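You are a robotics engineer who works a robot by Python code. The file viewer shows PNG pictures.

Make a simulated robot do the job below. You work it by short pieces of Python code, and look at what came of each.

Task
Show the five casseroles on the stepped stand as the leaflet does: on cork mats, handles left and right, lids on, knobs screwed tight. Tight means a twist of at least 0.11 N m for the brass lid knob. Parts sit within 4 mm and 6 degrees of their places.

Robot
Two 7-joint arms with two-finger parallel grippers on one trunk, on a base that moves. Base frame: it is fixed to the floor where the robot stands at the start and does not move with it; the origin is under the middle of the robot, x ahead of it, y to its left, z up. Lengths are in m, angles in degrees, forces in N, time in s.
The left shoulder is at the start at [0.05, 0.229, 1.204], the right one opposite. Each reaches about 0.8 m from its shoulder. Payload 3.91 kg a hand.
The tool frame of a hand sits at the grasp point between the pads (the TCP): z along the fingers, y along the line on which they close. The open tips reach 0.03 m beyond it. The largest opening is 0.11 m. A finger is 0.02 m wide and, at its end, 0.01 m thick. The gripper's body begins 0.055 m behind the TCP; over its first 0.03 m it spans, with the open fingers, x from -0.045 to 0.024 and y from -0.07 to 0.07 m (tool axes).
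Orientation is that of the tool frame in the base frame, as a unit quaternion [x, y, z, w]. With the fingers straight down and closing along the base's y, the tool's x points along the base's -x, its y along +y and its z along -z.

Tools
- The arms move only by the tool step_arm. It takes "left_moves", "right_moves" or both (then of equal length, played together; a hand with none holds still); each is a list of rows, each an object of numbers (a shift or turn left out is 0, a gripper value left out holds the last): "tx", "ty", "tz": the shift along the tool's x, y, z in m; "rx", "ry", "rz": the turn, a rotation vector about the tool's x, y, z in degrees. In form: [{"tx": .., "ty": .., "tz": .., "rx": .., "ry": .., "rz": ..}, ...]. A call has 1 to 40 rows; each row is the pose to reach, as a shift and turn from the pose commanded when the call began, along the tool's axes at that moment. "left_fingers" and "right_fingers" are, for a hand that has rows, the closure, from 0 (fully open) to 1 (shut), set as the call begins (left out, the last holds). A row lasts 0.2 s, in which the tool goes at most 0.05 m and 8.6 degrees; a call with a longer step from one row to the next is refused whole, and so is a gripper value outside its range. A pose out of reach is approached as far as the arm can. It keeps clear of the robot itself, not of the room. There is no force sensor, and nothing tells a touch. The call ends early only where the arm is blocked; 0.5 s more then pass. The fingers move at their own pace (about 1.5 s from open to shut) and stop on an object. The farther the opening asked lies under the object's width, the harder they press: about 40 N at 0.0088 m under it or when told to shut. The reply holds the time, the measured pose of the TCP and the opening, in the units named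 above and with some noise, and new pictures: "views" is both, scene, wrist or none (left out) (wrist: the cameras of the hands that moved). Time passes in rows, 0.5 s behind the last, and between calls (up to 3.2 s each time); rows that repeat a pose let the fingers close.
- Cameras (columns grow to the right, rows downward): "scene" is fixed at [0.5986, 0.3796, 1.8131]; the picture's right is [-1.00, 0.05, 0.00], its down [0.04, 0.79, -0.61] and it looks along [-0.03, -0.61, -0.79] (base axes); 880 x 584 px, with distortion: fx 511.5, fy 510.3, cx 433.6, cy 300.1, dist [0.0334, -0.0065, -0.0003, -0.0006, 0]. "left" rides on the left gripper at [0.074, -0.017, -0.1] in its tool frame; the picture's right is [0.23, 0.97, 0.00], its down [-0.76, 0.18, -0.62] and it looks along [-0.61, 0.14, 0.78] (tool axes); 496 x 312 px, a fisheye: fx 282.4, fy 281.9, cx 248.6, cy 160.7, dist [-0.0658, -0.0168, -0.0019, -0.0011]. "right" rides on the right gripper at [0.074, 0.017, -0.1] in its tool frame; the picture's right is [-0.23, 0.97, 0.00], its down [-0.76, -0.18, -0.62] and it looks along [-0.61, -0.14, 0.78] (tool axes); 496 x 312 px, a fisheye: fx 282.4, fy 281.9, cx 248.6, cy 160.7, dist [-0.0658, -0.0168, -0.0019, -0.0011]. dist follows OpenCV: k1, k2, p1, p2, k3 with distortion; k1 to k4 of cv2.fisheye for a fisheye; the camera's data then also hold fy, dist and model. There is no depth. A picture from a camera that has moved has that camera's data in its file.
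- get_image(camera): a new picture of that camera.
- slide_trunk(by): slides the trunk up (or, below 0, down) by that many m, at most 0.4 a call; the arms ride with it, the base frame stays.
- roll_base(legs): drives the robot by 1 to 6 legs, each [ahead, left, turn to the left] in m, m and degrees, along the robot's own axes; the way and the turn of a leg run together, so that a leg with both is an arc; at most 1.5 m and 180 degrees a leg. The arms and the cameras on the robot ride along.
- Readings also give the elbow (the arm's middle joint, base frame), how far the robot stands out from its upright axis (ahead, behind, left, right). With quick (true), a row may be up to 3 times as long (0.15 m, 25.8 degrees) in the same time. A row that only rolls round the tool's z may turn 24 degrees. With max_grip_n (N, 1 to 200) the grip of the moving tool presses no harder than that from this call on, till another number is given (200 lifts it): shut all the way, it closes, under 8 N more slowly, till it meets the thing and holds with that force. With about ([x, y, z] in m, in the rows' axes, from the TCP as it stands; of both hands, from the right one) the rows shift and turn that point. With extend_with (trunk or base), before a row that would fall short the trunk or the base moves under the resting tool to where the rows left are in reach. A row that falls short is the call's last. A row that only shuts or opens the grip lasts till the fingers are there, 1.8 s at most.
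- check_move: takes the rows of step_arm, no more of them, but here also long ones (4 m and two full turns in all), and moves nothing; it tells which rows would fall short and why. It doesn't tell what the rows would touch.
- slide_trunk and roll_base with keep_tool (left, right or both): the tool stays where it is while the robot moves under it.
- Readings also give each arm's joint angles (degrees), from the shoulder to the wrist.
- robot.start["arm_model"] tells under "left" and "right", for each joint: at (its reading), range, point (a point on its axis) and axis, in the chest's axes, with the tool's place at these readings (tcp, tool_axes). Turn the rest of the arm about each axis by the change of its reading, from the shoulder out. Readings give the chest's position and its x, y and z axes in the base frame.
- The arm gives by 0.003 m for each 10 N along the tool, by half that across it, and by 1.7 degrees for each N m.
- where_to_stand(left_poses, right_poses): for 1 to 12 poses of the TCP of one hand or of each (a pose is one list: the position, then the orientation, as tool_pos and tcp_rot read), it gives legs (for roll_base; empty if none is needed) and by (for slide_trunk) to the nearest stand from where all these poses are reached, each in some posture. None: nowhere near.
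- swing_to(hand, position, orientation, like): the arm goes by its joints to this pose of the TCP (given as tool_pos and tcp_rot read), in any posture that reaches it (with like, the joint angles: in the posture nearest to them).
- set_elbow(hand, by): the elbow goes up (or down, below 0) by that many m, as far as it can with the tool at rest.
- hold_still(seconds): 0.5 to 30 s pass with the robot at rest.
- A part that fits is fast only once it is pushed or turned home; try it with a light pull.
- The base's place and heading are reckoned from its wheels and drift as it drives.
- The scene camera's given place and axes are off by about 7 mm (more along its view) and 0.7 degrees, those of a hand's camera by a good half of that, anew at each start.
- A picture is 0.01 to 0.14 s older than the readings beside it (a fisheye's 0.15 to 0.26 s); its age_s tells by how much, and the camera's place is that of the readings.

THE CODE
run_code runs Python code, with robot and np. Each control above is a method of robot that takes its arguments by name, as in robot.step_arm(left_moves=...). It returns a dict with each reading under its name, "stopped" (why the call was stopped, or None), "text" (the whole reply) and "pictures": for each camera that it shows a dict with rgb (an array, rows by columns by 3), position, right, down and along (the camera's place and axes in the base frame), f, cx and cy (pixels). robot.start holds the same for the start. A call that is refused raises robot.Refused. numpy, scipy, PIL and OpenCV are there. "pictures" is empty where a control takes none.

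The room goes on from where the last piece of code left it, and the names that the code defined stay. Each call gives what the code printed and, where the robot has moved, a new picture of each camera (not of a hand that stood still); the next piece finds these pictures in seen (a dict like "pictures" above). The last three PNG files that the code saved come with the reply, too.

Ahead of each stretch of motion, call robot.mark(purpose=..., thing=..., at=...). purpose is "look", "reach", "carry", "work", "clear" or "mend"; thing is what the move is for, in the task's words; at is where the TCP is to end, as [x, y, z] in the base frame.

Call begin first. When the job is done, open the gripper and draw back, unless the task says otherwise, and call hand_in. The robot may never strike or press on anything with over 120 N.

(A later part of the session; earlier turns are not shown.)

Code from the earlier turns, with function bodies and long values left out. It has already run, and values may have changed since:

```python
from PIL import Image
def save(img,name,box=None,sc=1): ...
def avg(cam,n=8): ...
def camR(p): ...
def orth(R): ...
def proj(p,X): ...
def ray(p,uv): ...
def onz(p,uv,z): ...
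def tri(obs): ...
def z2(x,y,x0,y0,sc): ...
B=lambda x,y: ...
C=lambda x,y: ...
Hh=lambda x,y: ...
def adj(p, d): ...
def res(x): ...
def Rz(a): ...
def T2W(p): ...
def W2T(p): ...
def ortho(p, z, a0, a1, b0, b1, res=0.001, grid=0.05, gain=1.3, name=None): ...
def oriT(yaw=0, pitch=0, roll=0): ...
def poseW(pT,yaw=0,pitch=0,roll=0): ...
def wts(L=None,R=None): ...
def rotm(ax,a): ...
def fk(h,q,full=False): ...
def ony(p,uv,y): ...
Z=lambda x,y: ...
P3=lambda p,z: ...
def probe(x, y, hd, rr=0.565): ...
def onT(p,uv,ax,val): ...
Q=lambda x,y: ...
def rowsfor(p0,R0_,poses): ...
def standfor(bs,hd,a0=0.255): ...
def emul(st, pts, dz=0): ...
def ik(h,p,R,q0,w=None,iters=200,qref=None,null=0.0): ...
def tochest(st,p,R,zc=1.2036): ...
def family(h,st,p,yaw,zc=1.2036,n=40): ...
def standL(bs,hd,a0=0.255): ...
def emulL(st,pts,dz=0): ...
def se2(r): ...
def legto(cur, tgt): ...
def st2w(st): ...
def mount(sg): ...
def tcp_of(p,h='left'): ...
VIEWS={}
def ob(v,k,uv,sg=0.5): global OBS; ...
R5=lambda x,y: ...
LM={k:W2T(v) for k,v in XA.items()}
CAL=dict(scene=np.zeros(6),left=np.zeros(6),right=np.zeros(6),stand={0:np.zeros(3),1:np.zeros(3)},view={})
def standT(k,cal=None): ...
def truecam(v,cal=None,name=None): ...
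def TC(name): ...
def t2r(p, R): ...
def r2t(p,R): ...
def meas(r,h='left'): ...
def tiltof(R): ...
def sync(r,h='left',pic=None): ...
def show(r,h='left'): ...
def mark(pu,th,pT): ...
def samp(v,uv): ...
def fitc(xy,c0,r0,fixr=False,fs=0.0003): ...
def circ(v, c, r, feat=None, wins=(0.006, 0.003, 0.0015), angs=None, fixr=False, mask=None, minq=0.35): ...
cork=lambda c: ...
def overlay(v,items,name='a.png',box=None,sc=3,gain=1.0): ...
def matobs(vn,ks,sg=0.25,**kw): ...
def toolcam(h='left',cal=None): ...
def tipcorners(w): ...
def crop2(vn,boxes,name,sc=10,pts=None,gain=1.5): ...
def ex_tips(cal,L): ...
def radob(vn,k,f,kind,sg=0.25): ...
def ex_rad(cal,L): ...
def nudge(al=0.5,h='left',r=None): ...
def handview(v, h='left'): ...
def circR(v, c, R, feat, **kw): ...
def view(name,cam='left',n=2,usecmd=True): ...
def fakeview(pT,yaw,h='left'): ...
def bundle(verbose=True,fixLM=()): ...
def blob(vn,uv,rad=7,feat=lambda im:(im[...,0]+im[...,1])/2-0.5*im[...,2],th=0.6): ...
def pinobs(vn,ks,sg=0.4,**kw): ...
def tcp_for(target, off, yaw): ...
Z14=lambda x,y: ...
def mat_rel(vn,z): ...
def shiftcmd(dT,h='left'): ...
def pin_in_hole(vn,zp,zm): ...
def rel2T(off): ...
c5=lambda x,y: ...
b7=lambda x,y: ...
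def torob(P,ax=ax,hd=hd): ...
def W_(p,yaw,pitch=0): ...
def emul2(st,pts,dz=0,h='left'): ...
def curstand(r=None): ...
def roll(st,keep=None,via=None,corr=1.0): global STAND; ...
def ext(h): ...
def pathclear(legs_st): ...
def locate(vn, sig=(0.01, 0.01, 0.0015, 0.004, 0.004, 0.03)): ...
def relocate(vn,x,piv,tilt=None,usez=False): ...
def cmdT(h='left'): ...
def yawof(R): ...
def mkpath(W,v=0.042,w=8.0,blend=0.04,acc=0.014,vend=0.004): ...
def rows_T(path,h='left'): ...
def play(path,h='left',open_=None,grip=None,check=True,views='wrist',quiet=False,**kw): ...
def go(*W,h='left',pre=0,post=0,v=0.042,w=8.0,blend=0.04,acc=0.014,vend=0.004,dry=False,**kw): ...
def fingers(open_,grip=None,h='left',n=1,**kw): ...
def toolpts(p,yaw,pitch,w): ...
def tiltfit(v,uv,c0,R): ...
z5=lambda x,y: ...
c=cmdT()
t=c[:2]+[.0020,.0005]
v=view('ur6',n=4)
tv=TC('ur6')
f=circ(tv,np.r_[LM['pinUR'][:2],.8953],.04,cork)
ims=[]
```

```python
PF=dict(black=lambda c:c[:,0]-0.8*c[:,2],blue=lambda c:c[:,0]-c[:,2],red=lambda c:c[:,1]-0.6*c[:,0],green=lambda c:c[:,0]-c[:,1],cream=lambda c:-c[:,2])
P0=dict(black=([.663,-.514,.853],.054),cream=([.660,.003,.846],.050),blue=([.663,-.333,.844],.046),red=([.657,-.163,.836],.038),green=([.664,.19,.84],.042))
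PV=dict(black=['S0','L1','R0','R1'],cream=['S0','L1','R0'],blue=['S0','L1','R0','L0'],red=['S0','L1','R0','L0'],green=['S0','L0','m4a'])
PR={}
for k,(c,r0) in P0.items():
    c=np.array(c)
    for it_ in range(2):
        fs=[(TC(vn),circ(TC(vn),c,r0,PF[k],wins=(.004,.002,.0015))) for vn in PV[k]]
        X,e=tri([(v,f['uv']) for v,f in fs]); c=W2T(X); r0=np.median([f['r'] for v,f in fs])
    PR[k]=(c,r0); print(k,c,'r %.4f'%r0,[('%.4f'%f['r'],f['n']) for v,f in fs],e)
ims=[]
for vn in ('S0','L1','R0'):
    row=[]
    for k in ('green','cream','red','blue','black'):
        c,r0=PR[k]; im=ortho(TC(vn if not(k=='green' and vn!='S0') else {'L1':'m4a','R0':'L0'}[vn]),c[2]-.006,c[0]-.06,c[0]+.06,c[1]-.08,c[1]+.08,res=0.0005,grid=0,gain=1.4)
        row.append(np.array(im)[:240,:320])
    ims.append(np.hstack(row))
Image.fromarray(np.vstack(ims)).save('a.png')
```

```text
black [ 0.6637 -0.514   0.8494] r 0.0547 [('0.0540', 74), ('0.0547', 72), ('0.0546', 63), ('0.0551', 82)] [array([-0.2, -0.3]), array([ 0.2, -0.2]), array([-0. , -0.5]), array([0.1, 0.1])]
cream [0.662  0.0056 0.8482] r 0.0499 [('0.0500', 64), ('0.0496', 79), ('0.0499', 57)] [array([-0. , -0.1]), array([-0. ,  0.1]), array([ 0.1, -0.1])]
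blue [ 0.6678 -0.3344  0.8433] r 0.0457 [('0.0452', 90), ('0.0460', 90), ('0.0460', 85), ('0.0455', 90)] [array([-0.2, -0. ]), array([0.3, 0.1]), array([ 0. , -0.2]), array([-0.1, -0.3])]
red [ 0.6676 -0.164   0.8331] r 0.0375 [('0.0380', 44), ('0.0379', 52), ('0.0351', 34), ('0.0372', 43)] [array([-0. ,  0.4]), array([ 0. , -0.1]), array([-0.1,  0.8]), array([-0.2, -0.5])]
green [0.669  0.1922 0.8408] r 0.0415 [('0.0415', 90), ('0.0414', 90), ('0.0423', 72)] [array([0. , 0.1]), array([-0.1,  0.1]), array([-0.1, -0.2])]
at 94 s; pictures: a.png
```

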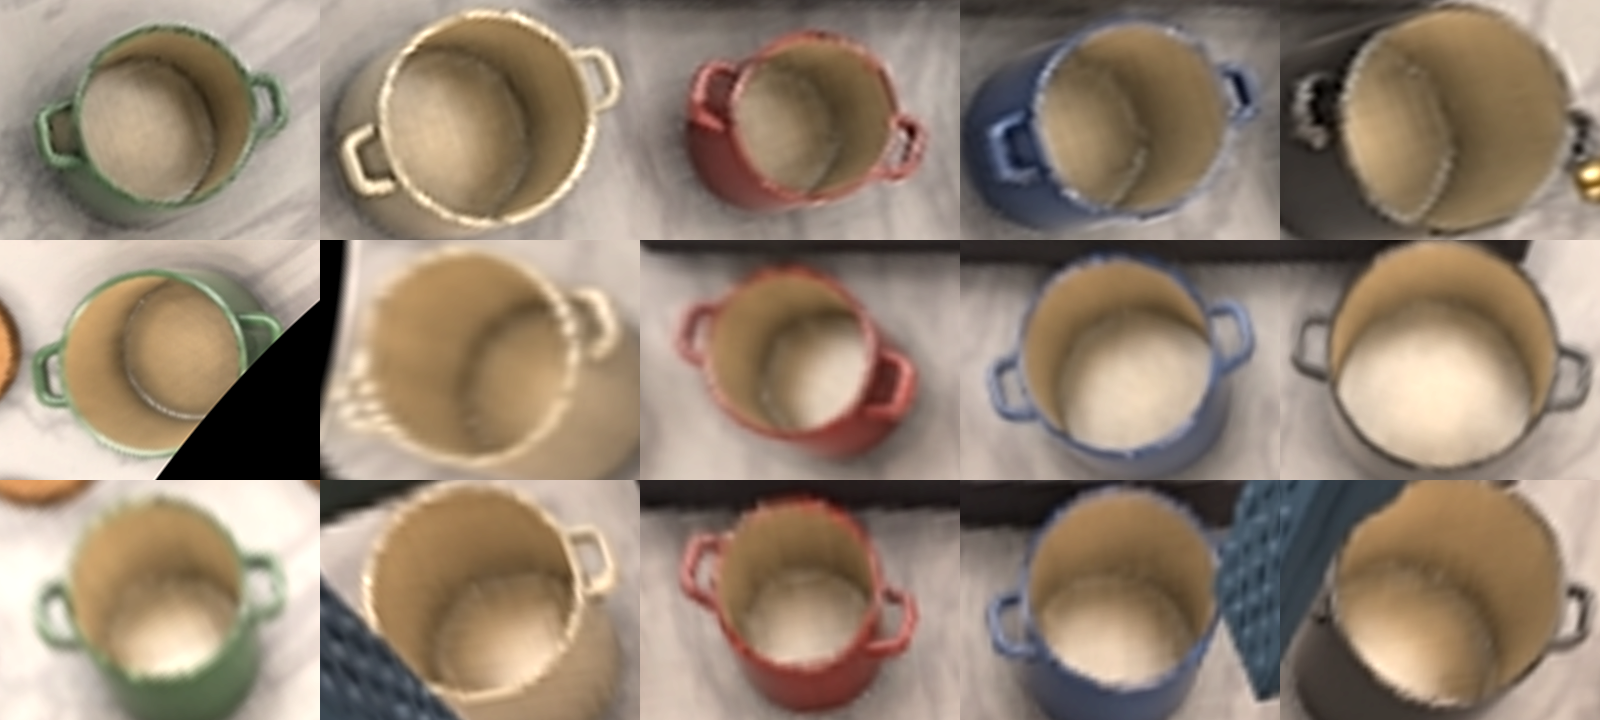

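```python
SP=standL(-.25,-30,.263); print(SP,pathclear([[.232,-.44,-48],SP]))
PSI=dict(green=8.,cream=17.,red=-14.,blue=11.5,black=-6.5)
RIN=dict(black=.054,cream=.050,blue=.046,green=.042,red=.038)
PC=dict(black=np.array([.6637,-.514,.851]),cream=np.array([.662,.0056,.848]),blue=np.array([.6678,-.3344,.8437]),red=np.array([.666,-.164,.837]),green=np.array([.669,.1922,.8405]))
def pinch(k,c=None,psi=None):
    c=PC[k] if c is None else c; psi=PSI[k] if psi is None else psi; a=np.radians(psi)
    return np.r_[c[:2]-(RIN[k]+.0015)*np.array([np.cos(a),np.sin(a)]),c[2]+.007,psi-90]
for k in PC: print(k,pinch(k))
c=cmdT()
mark('reach','cream casserole',pinch('cream'))
r=go([c[0]-.005,c[1],.97,10,16],[.83,-.51,1.02,-60,0],blend=0.04,open_=0.026)
r=roll(list(SP),via=[[.232,-.44,-48]])
v=view('p0')
overlay(TC('p0'),[(LM[k],.0045) for k in ('pinUR','pinUM','pinLR','pinLL','pinUL')]+[(PC[k],RIN[k]) for k in PC],'a.png');
```

```text
[  0.263   -0.4233 -30.    ] 0.014962938449576774
black [  0.6086  -0.5077   0.858  -96.5   ]
cream [  0.6128  -0.0095   0.855  -73.    ]
blue [  0.6213  -0.3439   0.8507 -78.5   ]
red [   0.6277   -0.1544    0.844  -104.    ]
green [  0.6259   0.1861   0.8475 -82.    ]
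t 97.3 stop None | meas [ 0.8292 -0.5094  1.0204] yaw -60.05 tilt [0.14 0.07] | cmd [  0.83  -0.51   1.02 -60.  ] | d(mm) [-0.8  0.6  0.4] | w 0.0509 
   q [53.9, 139.8, -82.9, 113.8, 109.4, -64.0, -3.2] elbow [ 0.6626 -0.2902  1.3344] chest z 1.2023
legs [[-0.011908930109136164, 0.007384638484838653, 37.59584191785669], [0.013650411665230558, 0.03260578922364772, 18.0]] stop None
t 101.0 stop None | meas [0.6247 0.0563 1.0219] yaw -1.75 tilt [-0.02  0.11] | cmd [ 0.6251  0.0559  1.022  -1.774 ] | d(mm) [-0.4  0.4 -0.1] | w 0.027 
   q [53.7, 139.7, -82.8, 113.8, 109.3, -64.0, -3.0] elbow [0.3517 0.0297 1.3352] chest z 1.2011
stand [  0.2623  -0.4247 -27.3544]
at 101 s; pictures: scene, right, left, a.png
```

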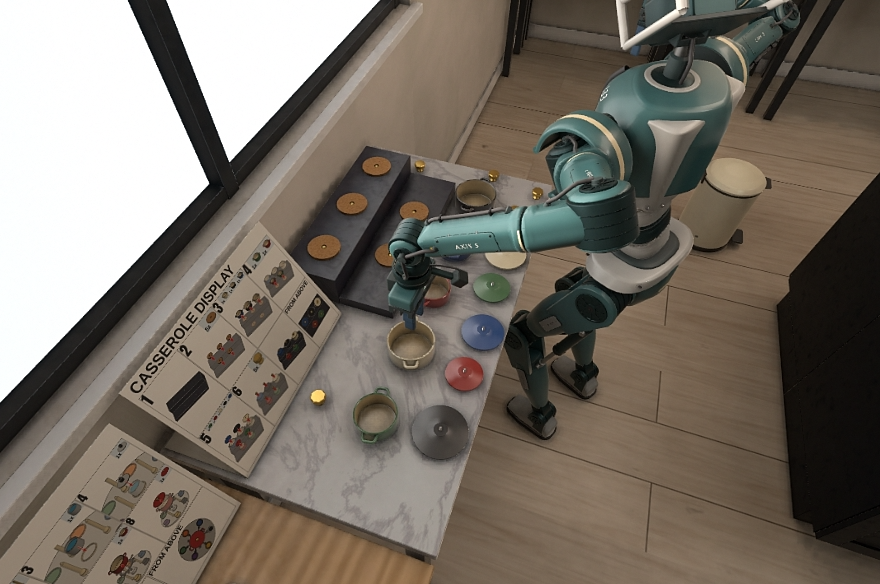

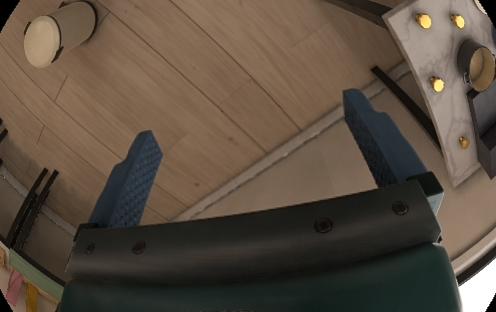

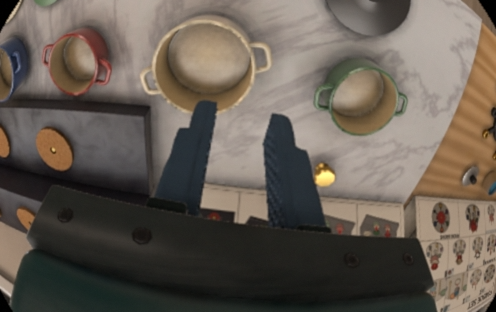

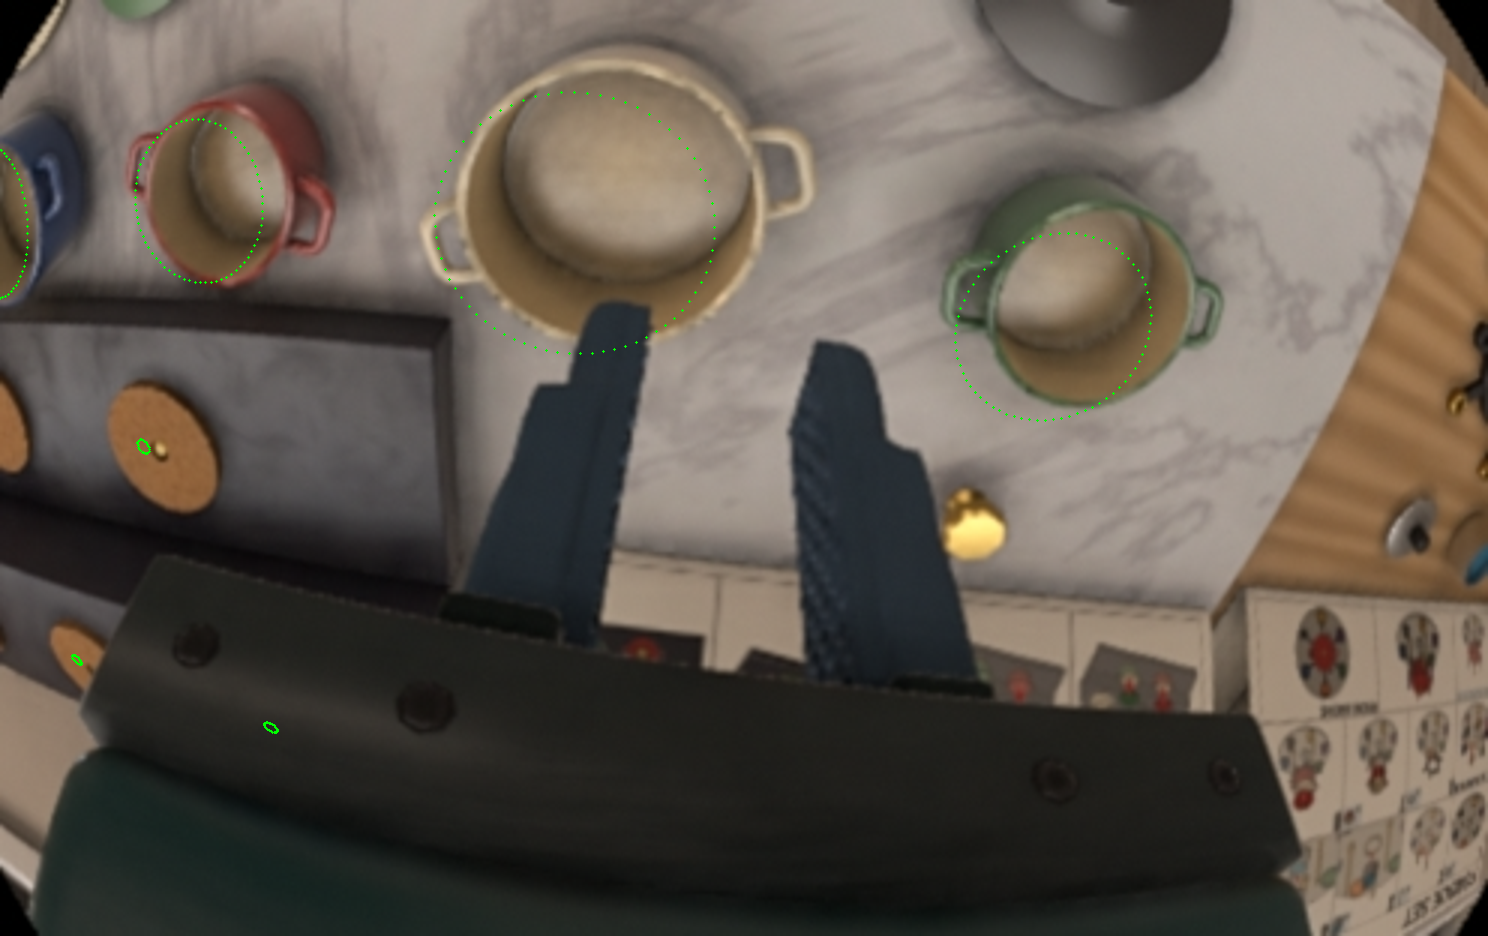

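```python
ob('p0','pinLL',blob('p0',Hh(161,450),rad=4),.4); ob('p0','standNL',Hh(432,347),.8); ob('p0','tabNL',Hh(1445,65),1.5); ob('p0','knob5',Hh(975,532),1.5)
for k in PC: LM['pot_'+k]=PC[k].copy()
x,piv=locate('p0',sig=(.03,.03,.001,.001,.001,.05)); relocate('p0',x,piv,(0,0))
PF['red']=lambda c:c[:,1]-c[:,2]
for k in PC:
    for vn in PV[k]+(['p0'] if k in('green','cream','red') else []):
        f=circ(TC(vn),PC[k],RIN[k],PF[k],wins=(.004,.002,.0015)); ob(vn,'pot_'+k,f['uv'],.4); print(k,vn,f['c'],'%.4f'%f['r'],f['n'])
vr=view('pR','right',2,usecmd=False)
for k,uv in dict(knob1=(424,20),knob2=(457,20),knob3=(437,84),knob4=(464,143)).items(): ob('pR',k,uv,1.5)
bundle()
for k in sorted(LM):
    if k.startswith(('pin','pot','knob')): print(k,LM[k])
print(curstand(),CAL['view']['p0'])
overlay(TC('p0'),[(LM[k],.0045) for k in ('pinUR','pinUM','pinLR','pinLL','pinUL')]+[(LM['pot_'+k],RIN[k]) for k in PC],'a.png');
```

```text
locate p0 shift mm [  8.9 -10.8  -0.9] rot deg [ 0.01  0.   -1.29] res [[0.1, -0.3], [0.4, 0.9], [-1.7, -2.0], [-1.3, 1.2]]
black S0 [ 0.6624 -0.5115  0.851 ] 0.0539 71
black L1 [ 0.6633 -0.5142  0.851 ] 0.0547 72
black R0 [ 0.6636 -0.5132  0.851 ] 0.0546 62
black R1 [ 0.6619 -0.5145  0.851 ] 0.0550 81
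cream S0 [0.6619 0.0057 0.848 ] 0.0500 64
cream L1 [0.6619 0.0058 0.848 ] 0.0495 78
cream R0 [0.6625 0.0056 0.848 ] 0.0499 56
cream p0 [0.6612 0.006  0.848 ] 0.0505 74
blue S0 [ 0.6672 -0.3342  0.8437] 0.0452 90
blue L1 [ 0.6673 -0.335   0.8437] 0.0459 90
blue R0 [ 0.668  -0.3343  0.8437] 0.0459 85
blue L0 [ 0.6683 -0.3341  0.8437] 0.0456 90
red S0 [ 0.6668 -0.1636  0.837 ] 0.0386 90
red L1 [ 0.6666 -0.1652  0.837 ] 0.0388 87
red R0 [ 0.6672 -0.1642  0.837 ] 0.0388 85
red L0 [ 0.6672 -0.1636  0.837 ] 0.0389 89
red p0 [ 0.6668 -0.1646  0.837 ] 0.0390 87
green S0 [0.6693 0.1918 0.8405] 0.0415 90
green L0 [0.6689 0.1923 0.8405] 0.0414 90
green m4a [0.669  0.1926 0.8405] 0.0423 72
green p0 [0.6676 0.1938 0.8405] 0.0423 86
cost 97.0 n 153 left [-0.0013  0.0044  0.0036 -0.0024  0.0093  0.0077] stand [0.0077 0.0035 0.0222] [('ur2', 'pinUM', array([-0.3,  1.1]))]
knob1 [ 0.5022 -0.6152  0.8192]
knob2 [ 0.5467 -0.518   0.8192]
knob3 [ 0.6433 -0.6505  0.8192]
knob4 [ 0.8676 -0.6191  0.8192]
knob5 [0.8051 0.1892 0.8192]
pinLL [ 0.8068 -0.2295  0.8325]
pinLR [ 0.8064 -0.4002  0.8324]
pinUL [ 0.9472 -0.1496  0.8924]
pinUM [ 0.9469 -0.3152  0.892 ]
pinUR [ 0.9463 -0.4806  0.8923]
pot_black [ 0.6635 -0.5144  0.8497]
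pot_blue [ 0.6675 -0.3348  0.8436]
pot_cream [0.6621 0.0057 0.8481]
pot_green [0.6692 0.1931 0.84  ]
pot_red [ 0.6673 -0.1645  0.8366]
[  0.2619  -0.4276 -28.6785] [-0.      0.     -0.0002  0.0005  0.0001 -0.0004]
at 101 s; pictures: a.png
```

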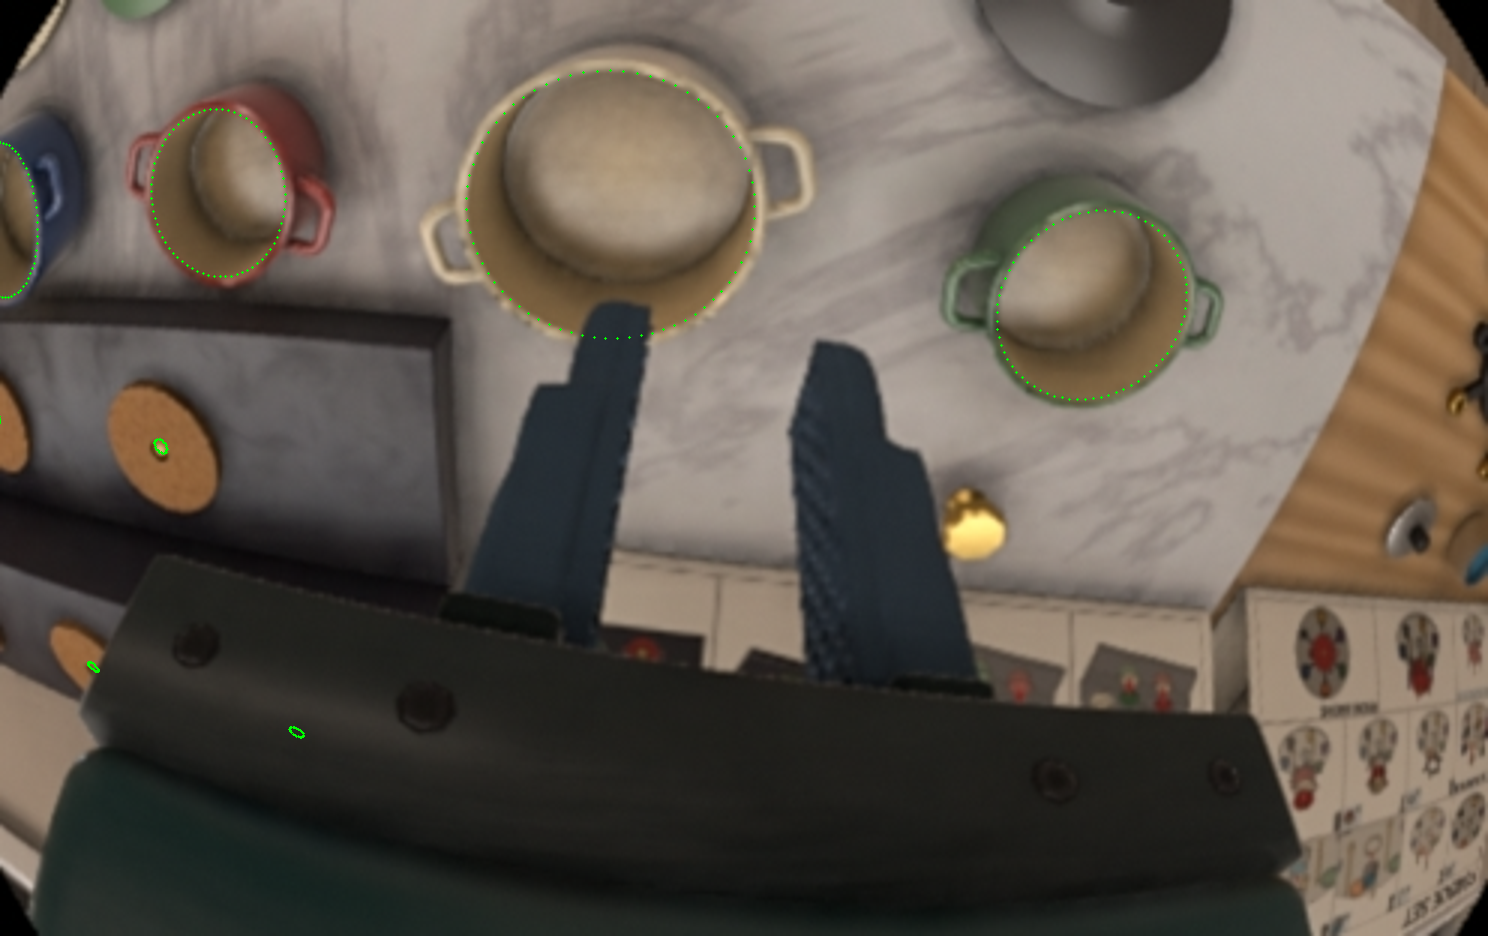

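```python
def hdir(v,z,pts):
    P=onT(v,pts,2,z); a=(P[0]+P[1])/2; b=(P[2]+P[3])/2; d=a-b
    if d[1]<0: d=-d
    return np.degrees(np.arctan2(-d[0],d[1])),(a+b)/2,np.linalg.norm(d),np.linalg.norm(P[0]-P[1])
for k in PC: PC[k]=LM['pot_'+k].copy()
for k,pts in dict(cream=[(795,137),(806,203),(429,222),(446,274)],green=[(958,265),(949,322),(1215,288),(1210,340)],red=[(140,139),(133,190),(327,206),(321,247)]).items():
    for dz in (.004,.008): print(k,hdir(TC('p0'),PC[k][2]-dz,[Hh(*p) for p in pts]),PC[k])
PSI['cream']=hdir(TC('p0'),PC['cream'][2]-.006,[Hh(*p) for p in [(795,137),(806,203),(429,222),(446,274)]])[0]
p=pinch('cream'); print(p)
go([p[0],p[1],.95,p[3]],[p[0],p[1],p[2],p[3]],[p[0],p[1],.97,p[3]],[.72,-.1,.98,-85],[.80,-.42,1.0,-90],[.895,-.48,.99,-90],[.895,-.48,.95,-90],dry=True)
r=go([p[0],p[1],.96,p[3]+12],[p[0],p[1],.895,p[3]],blend=.04,post=1)
v=view('cr1'); tv=TC('cr1'); f=circ(tv,PC['cream'],RIN['cream'],PF['cream'],wins=(.004,.002,.0015)); print(f['c'],f['r'],f['n'])
overlay(tv,[(f['c'],f['r'])]);
```

```text
cream (np.float64(19.878008639263786), array([0.6616, 0.0058, 0.8441]), np.float64(0.13230251653438507), np.float64(0.02433986760087328)) [0.6621 0.0057 0.8481]
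cream (np.float64(19.878008639263765), array([0.663 , 0.0054, 0.8401]), np.float64(0.13423299760595456), np.float64(0.024695020737176485)) [0.6621 0.0057 0.8481]
green (np.float64(9.290723001868603), array([0.6681, 0.1931, 0.836 ]), np.float64(0.1182144413897997), np.float64(0.02411641083357579)) [0.6692 0.1931 0.84  ]
green (np.float64(9.29072300186866), array([0.6697, 0.1954, 0.832 ]), np.float64(0.11988977796064754), np.float64(0.02445818891544178)) [0.6692 0.1931 0.84  ]
red (np.float64(-16.3441715493238), array([ 0.6674, -0.1628,  0.8326]), np.float64(0.10897534990813468), np.float64(0.02524676758496753)) [ 0.6673 -0.1645  0.8366]
red (np.float64(-16.344171549323786), array([ 0.6688, -0.1655,  0.8286]), np.float64(0.11050110345635476), np.float64(0.025600245185694048)) [ 0.6673 -0.1645  0.8366]
[  0.6137  -0.0118   0.8551 -70.122 ]
29 every row is in reach
t 103.8 stop None | meas [ 0.6144 -0.0118  0.8922] yaw -70.13 tilt [-0.11  0.05] | cmd [  0.6137  -0.0118   0.895  -70.122 ] | d(mm) [ 0.7 -0.  -2.8] | w 0.027 
   q [57.6, 128.2, -103.7, 121.8, 86.8, -46.3, -49.1] elbow [0.4042 0.0458 1.2888] chest z 1.1993
[0.6615 0.0038 0.8481] 0.051082111243773674 55
at 104 s; pictures: scene, left, a.png
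```

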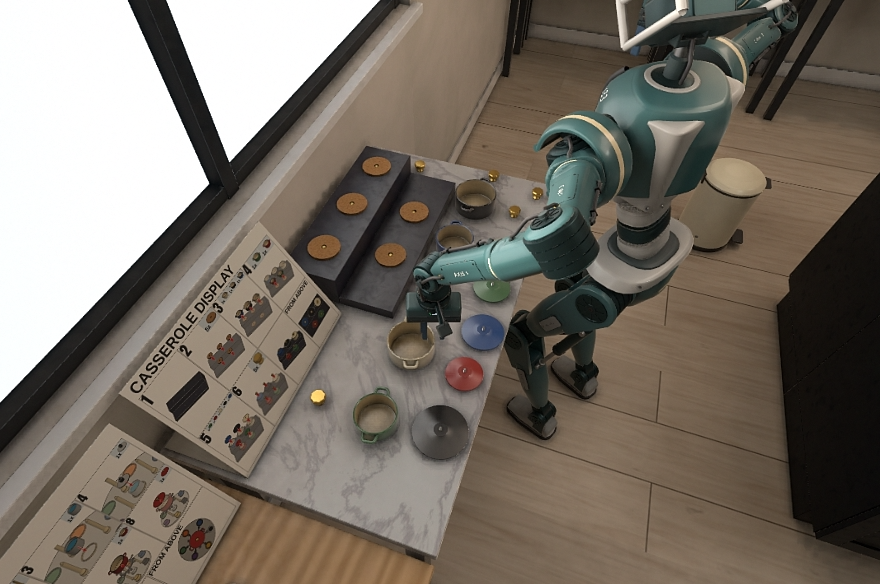

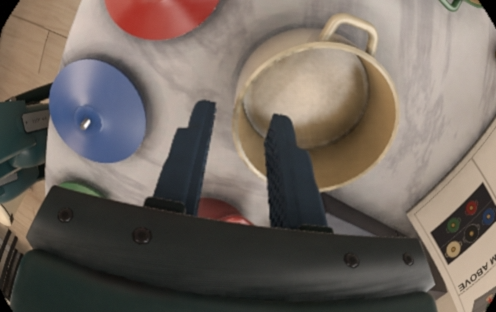

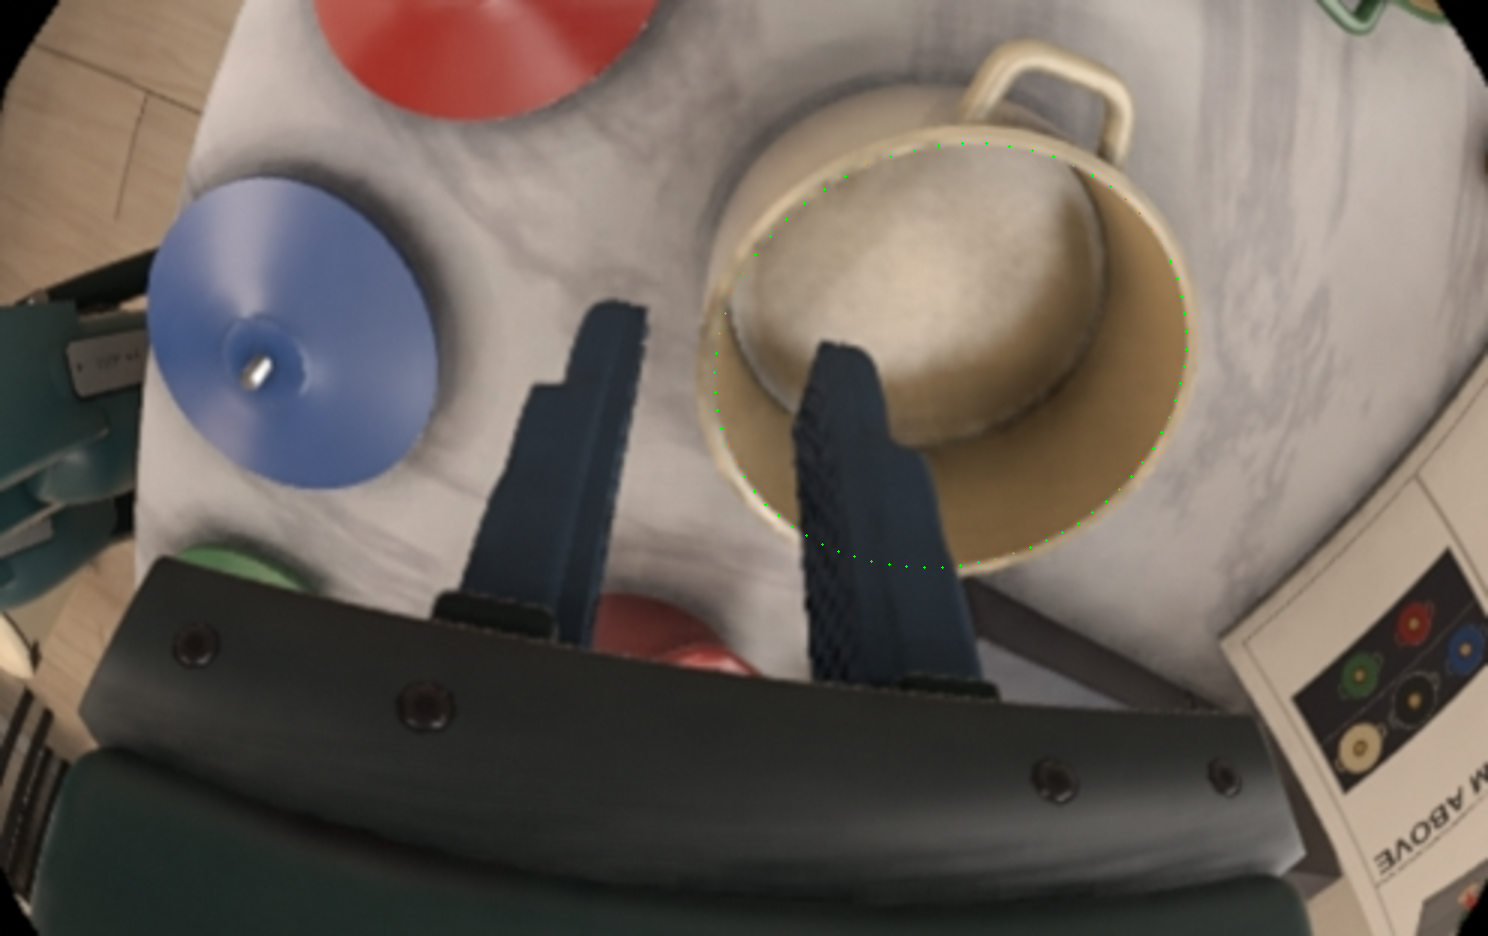

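```python
ROUT=dict(black=.058,cream=.054,blue=.050,green=.046,red=.042)
RIN={k:v-.0035 for k,v in ROUT.items()}
def potrel(vn,k,c0,angs=None,**kw):
    hv=handview(VIEWS[vn]); angs=[a for a in range(0,360,4) if not(290<a or a<25)] if angs is None else angs
    f=circR(hv,c0,RIN[k],PF[k],wins=(.004,.002,.0015),angs=angs,**kw); return f,hv
def T2rel(p):
    c=cmdT(); return Rz(-np.radians(c[3]))@(np.array(p)-c[:3])
f,hv=potrel('cr1','cream',T2rel(PC['cream'])); print(f['c'],f['n'],f['rms'],T2rel(PC['cream']))
hp=onT(hv,[Hh(1022,52),Hh(1119,88)],2,f['c'][2]-.005); d=hp.mean(0)-f['c']; print('handle',np.degrees(np.arctan2(-d[1],-d[0])),np.linalg.norm(d[:2]))
c=rel2T(f['c']); p=pinch('cream',c); p[:2]-=0.0003*np.array([1,0]); print(c,p)
r=go(list(p),v=0.02)
r=fingers(0,200)
v=view('cr2'); f,hv=potrel('cr2','cream',[0,.052,-.007]); print(f['c'],f['n'],f['rms'])
overlay(hv,[(f['c'],RIN['cream'])]);
```

```text
[ 0.0008  0.0497 -0.0453] 43 8.832554809080212e-05 [-0.      0.0515 -0.0469]
handle 0.08468365104487698 0.06771126024670704
[0.6607 0.0044 0.8497] [  0.6115  -0.0133   0.8567 -70.122 ]
t 105.1 stop None | meas [ 0.609  -0.0126  0.8543] yaw -70.05 tilt [-0.11  0.05] | cmd [  0.6115  -0.0133   0.8567 -70.122 ] | d(mm) [-2.5  0.7 -2.4] | w 0.027 
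   q [59.4, 123.2, -111.2, 119.1, 81.1, -41.1, -44.7] elbow [0.4247 0.0528 1.2728] chest z 1.1997
t 105.8 stop None | meas [ 0.6112 -0.0137  0.8546] yaw -70.05 tilt [0.6  0.24] | cmd [  0.6115  -0.0133   0.8567 -70.122 ] | d(mm) [-0.3 -0.4 -2.1] | w 0.0036 
   q [59.4, 123.5, -111.2, 119.6, 80.0, -40.6, -44.0] elbow [0.4229 0.0509 1.273 ] chest z 1.1998
[ 0.0007  0.0516 -0.0086] 48 9.175020780630844e-05
at 106 s; pictures: scene, left, a.png
```

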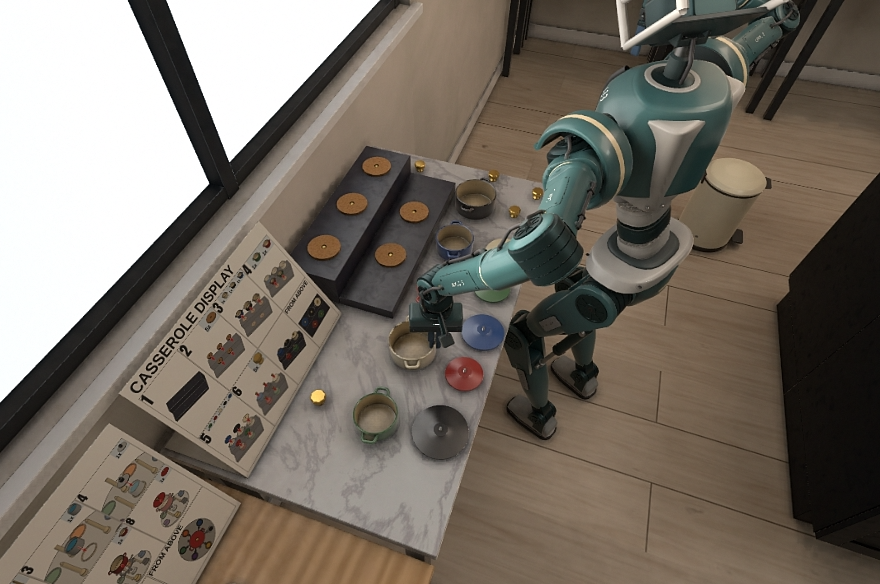

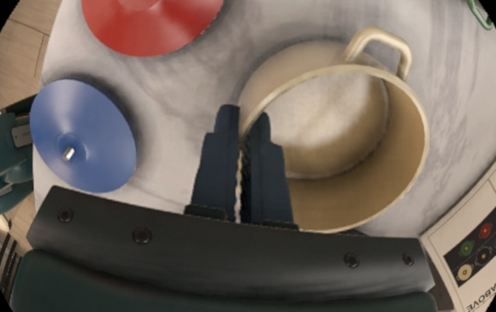

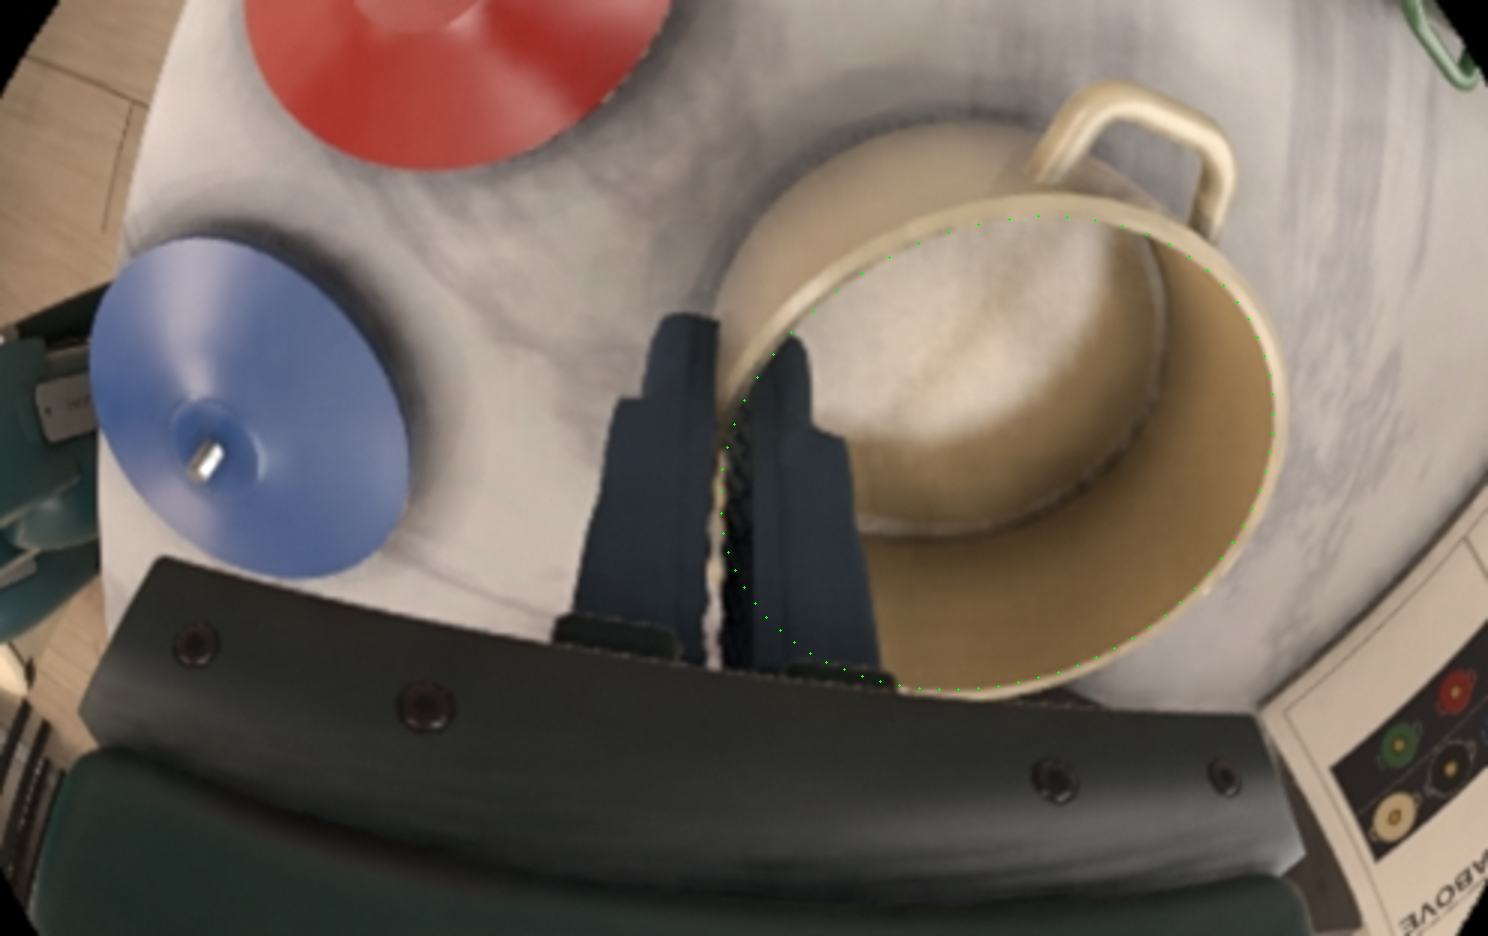

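```python
Sm=view('Sm','scene',6)
for k in ('UL','UM','UR','LL','LR'):
    LM['m'+k]=np.r_[LM['pin'+k][:2],LM['pin'+k][2]+.002]
MATZ=dict(UL=.8950,UM=.8950,UR=.8950,LL=.8352,LR=.8352)
c=cmdT(); ZP=c[2]-.7997   # TCP above the casserole's foot
print(ZP)
mark('carry','cream casserole',[.895,-.48,.952])
fv=fakeview([.79,-.45,.985],-90); print({k:np.round(proj(fv,T2W(LM[k]))[0]) for k in ('mUR','mLR','mUM','upNR','standNR')})
r=go([c[0],c[1],.95,c[3]],[.70,-.2,.975,-82],[.79,-.45,.985,-90],blend=.05,post=1)
v=view('cr3'); f,hv=potrel('cr3','cream',[0,.052,-.0086]); print(f['c'],f['n'],f['rms'])
overlay(TC('cr3'),[(LM[k],.04) for k in ('mUR','mLR','mUM')]+[(rel2T(f['c']),RIN['cream'])]);
```

```text
0.05695775752005228
{'mUR': array([399., 154.]), 'mLR': array([275.,  11.]), 'mUM': array([460.,   2.]), 'upNR': array([304., 200.]), 'standNR': array([176., 142.])}
t 109.3 stop None | meas [ 0.7874 -0.4484  0.9791] yaw -89.73 tilt [-0.54  0.22] | cmd [  0.79   -0.45    0.985 -90.   ] | d(mm) [-2.6  1.6 -5.9] | w 0.0035 
   q [69.2, 47.2, -67.7, 99.8, 77.7, -99.1, -12.2] elbow [ 0.7054 -0.1644  1.1272] chest z 1.1996
[ 0.0009  0.052  -0.0109] 45 0.00019399383989342905
at 109 s; pictures: scene, left, a.png
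```

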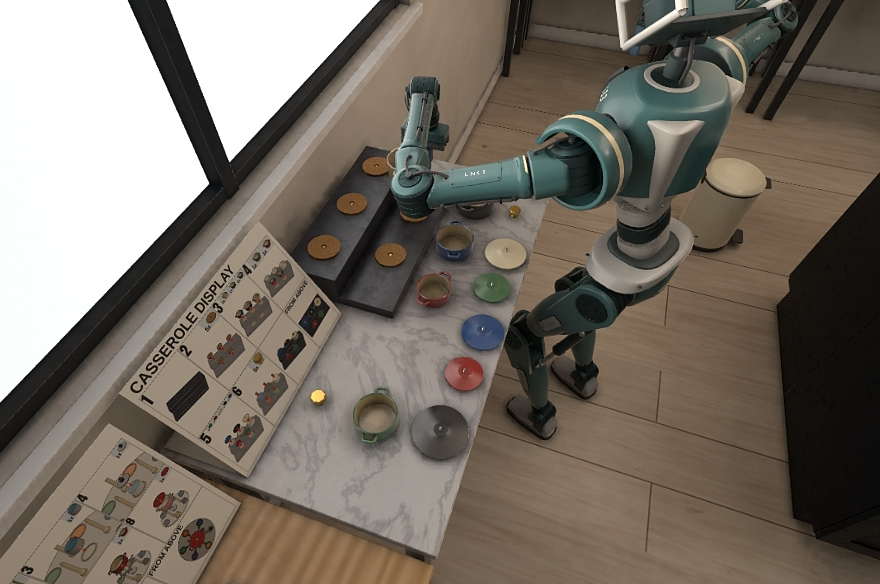

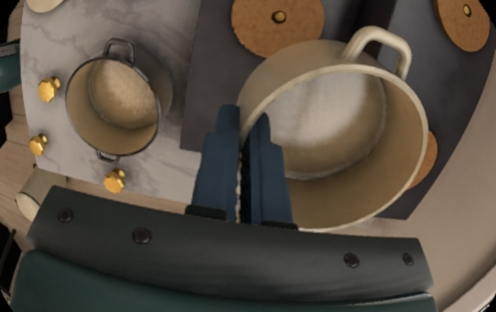

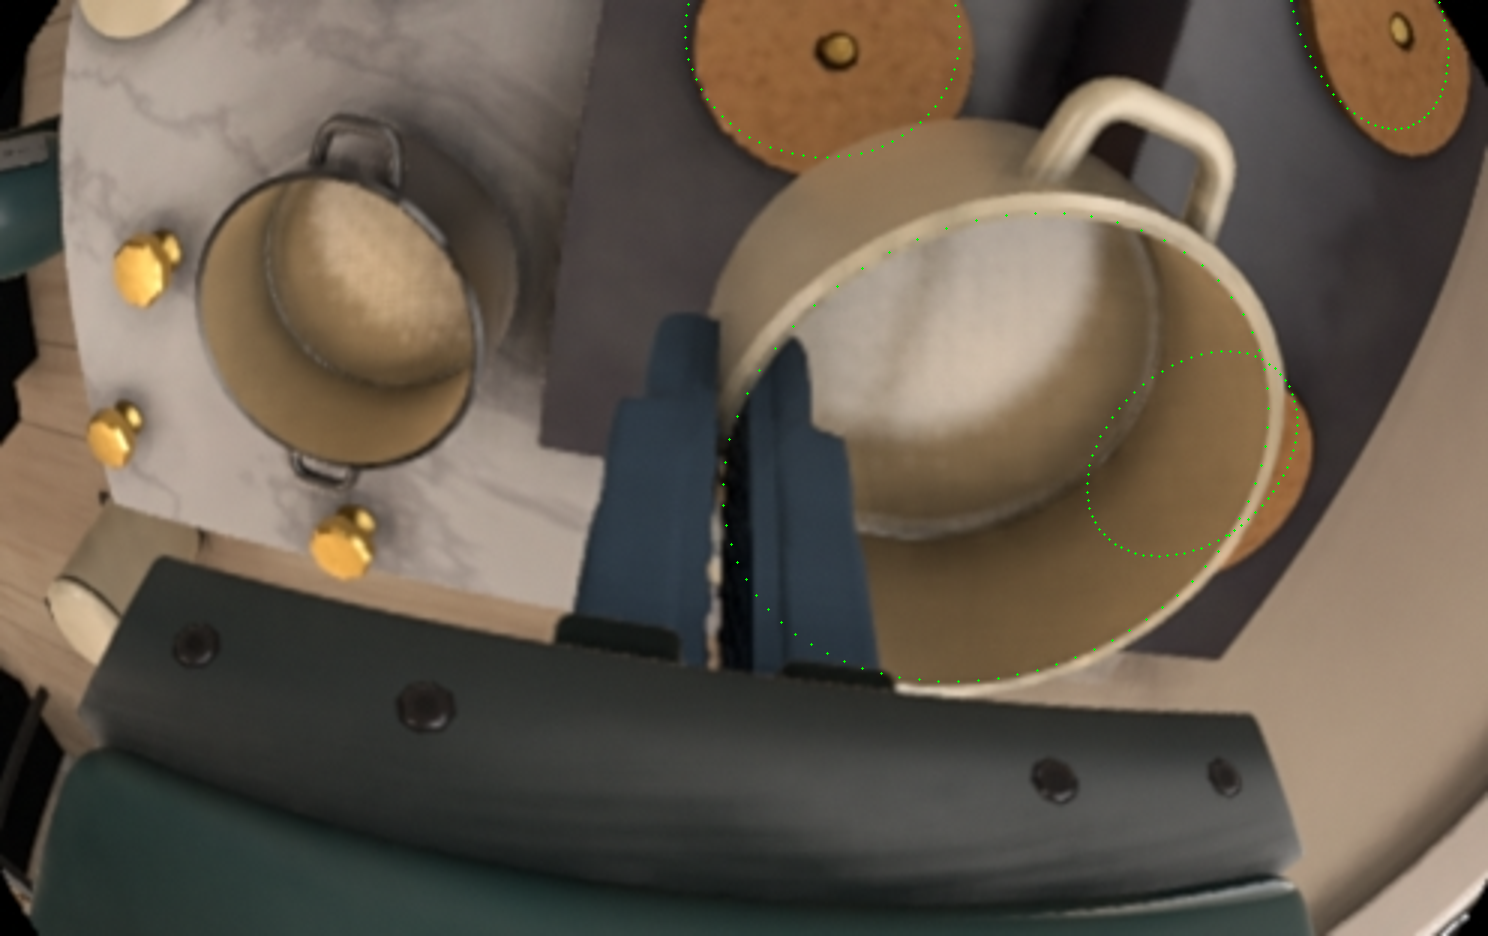

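```python
ob('cr3','pinLR',blob('cr3',Hh(838,48),rad=6),.4); ob('cr3','pinUM',blob('cr3',Hh(1400,30),rad=5),.5); ob('cr3','standNR',Hh(540,444),.8); ob('cr3','upFR',Hh(1222,659),.8)
ob('cr3','knob2',Hh(138,272),1.5); ob('cr3','knob1',Hh(108,440),1.5); ob('cr3','knob3',Hh(338,550),1.5)
f2=circ(TC('cr3'),PC['black']+[.003,-.005,.004],RIN['black'],PF['black']); ob('cr3','pot_black',f2['uv'],.4); print(f2['c'],f2['r'],f2['n'])
x,piv=locate('cr3',sig=(.01,.01,.01,.01,.01,.02))
def rimfit(vn,k,c0,angs=None):
    hv=handview(VIEWS[vn]); angs=[a for a in range(0,360,3) if not(255<a<330)] if angs is None else angs
    f=circR(hv,c0,RIN[k],PF[k],wins=(.004,.002,.002),angs=angs); f=circ(hv,f['c'],RIN[k],PF[k],wins=(.002,),angs=angs,fixr=True)
    uv=proj(hv,T2W(np.c_[f['E'],np.full(len(f['E']),f['c'][2])])); x,e=tiltfit(hv,uv,f['c'],RIN[k]); print(vn,'rim',x[:3],'normal deg',np.round(np.degrees(x[3:]),2),'err %.5f'%e); return x
for vn in ('cr2','cr3'): rimfit(vn,'cream',[0,.052,-.009])
print(r2t(*VIEWS['cr3']['read'])[0],tiltof(r2t(*VIEWS['cr3']['read'])[1]))
```

```text
[ 0.6661 -0.5175  0.8537] 0.054351241124722754 67
locate cr3 shift mm [-3.4  2.7 -6.7] rot deg [-0.02  0.5   0.21] res [[-0.0, -0.3], [0.2, -0.1], [-1.3, 0.1], [-1.0, 0.3], [-1.0, 0.3], [-1.1, 0.8], [-0.3, 1.0], [0.8, 0.1]]
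cr2 rim [ 0.0006  0.0511 -0.0081] normal deg [0.18 0.03] err 0.00007
cr3 rim [ 0.0002  0.05   -0.0081] normal deg [0.72 1.23] err 0.00009
[ 0.787  -0.4494  0.979 ] [-0.4914  0.1183]
at 109 s; pictures: none, as the robot has not moved
```

```python
dev=W2T(x[:3]); foot=np.array([.0485,.0004])
t=LM['pinUR'][:2]-foot-dev[:2]; print(t)
r=go([t[0],t[1],.985,-90],[t[0],t[1],.968,-90],blend=.015,v=.03,post=1)
v=view('cr4'); Sx=view('Sx','scene',6)
overlay(TC('cr4'),[(LM[k],.04) for k in ('mUR','mLR','mUM')]);
overlay(TC('Sx'),[(np.r_[LM['pinUR'][:2],.952],RIN['cream'])],'b.png',box=(330,100,430,200),sc=8,gain=1.3);
```

```text
[ 0.9013 -0.4837]
t 111.4 stop None | meas [ 0.8984 -0.4842  0.9632] yaw -89.73 tilt [-0.16  0.38] | cmd [  0.9013  -0.4837   0.968  -90.    ] | d(mm) [-2.9 -0.6 -4.8] | w 0.0035 
   q [74.3, 32.3, -68.9, 63.9, 72.4, -95.5, -32.8] elbow [ 0.7215 -0.2456  1.1316] chest z 1.201
at 111 s; pictures: scene, left, a.png, b.png
```

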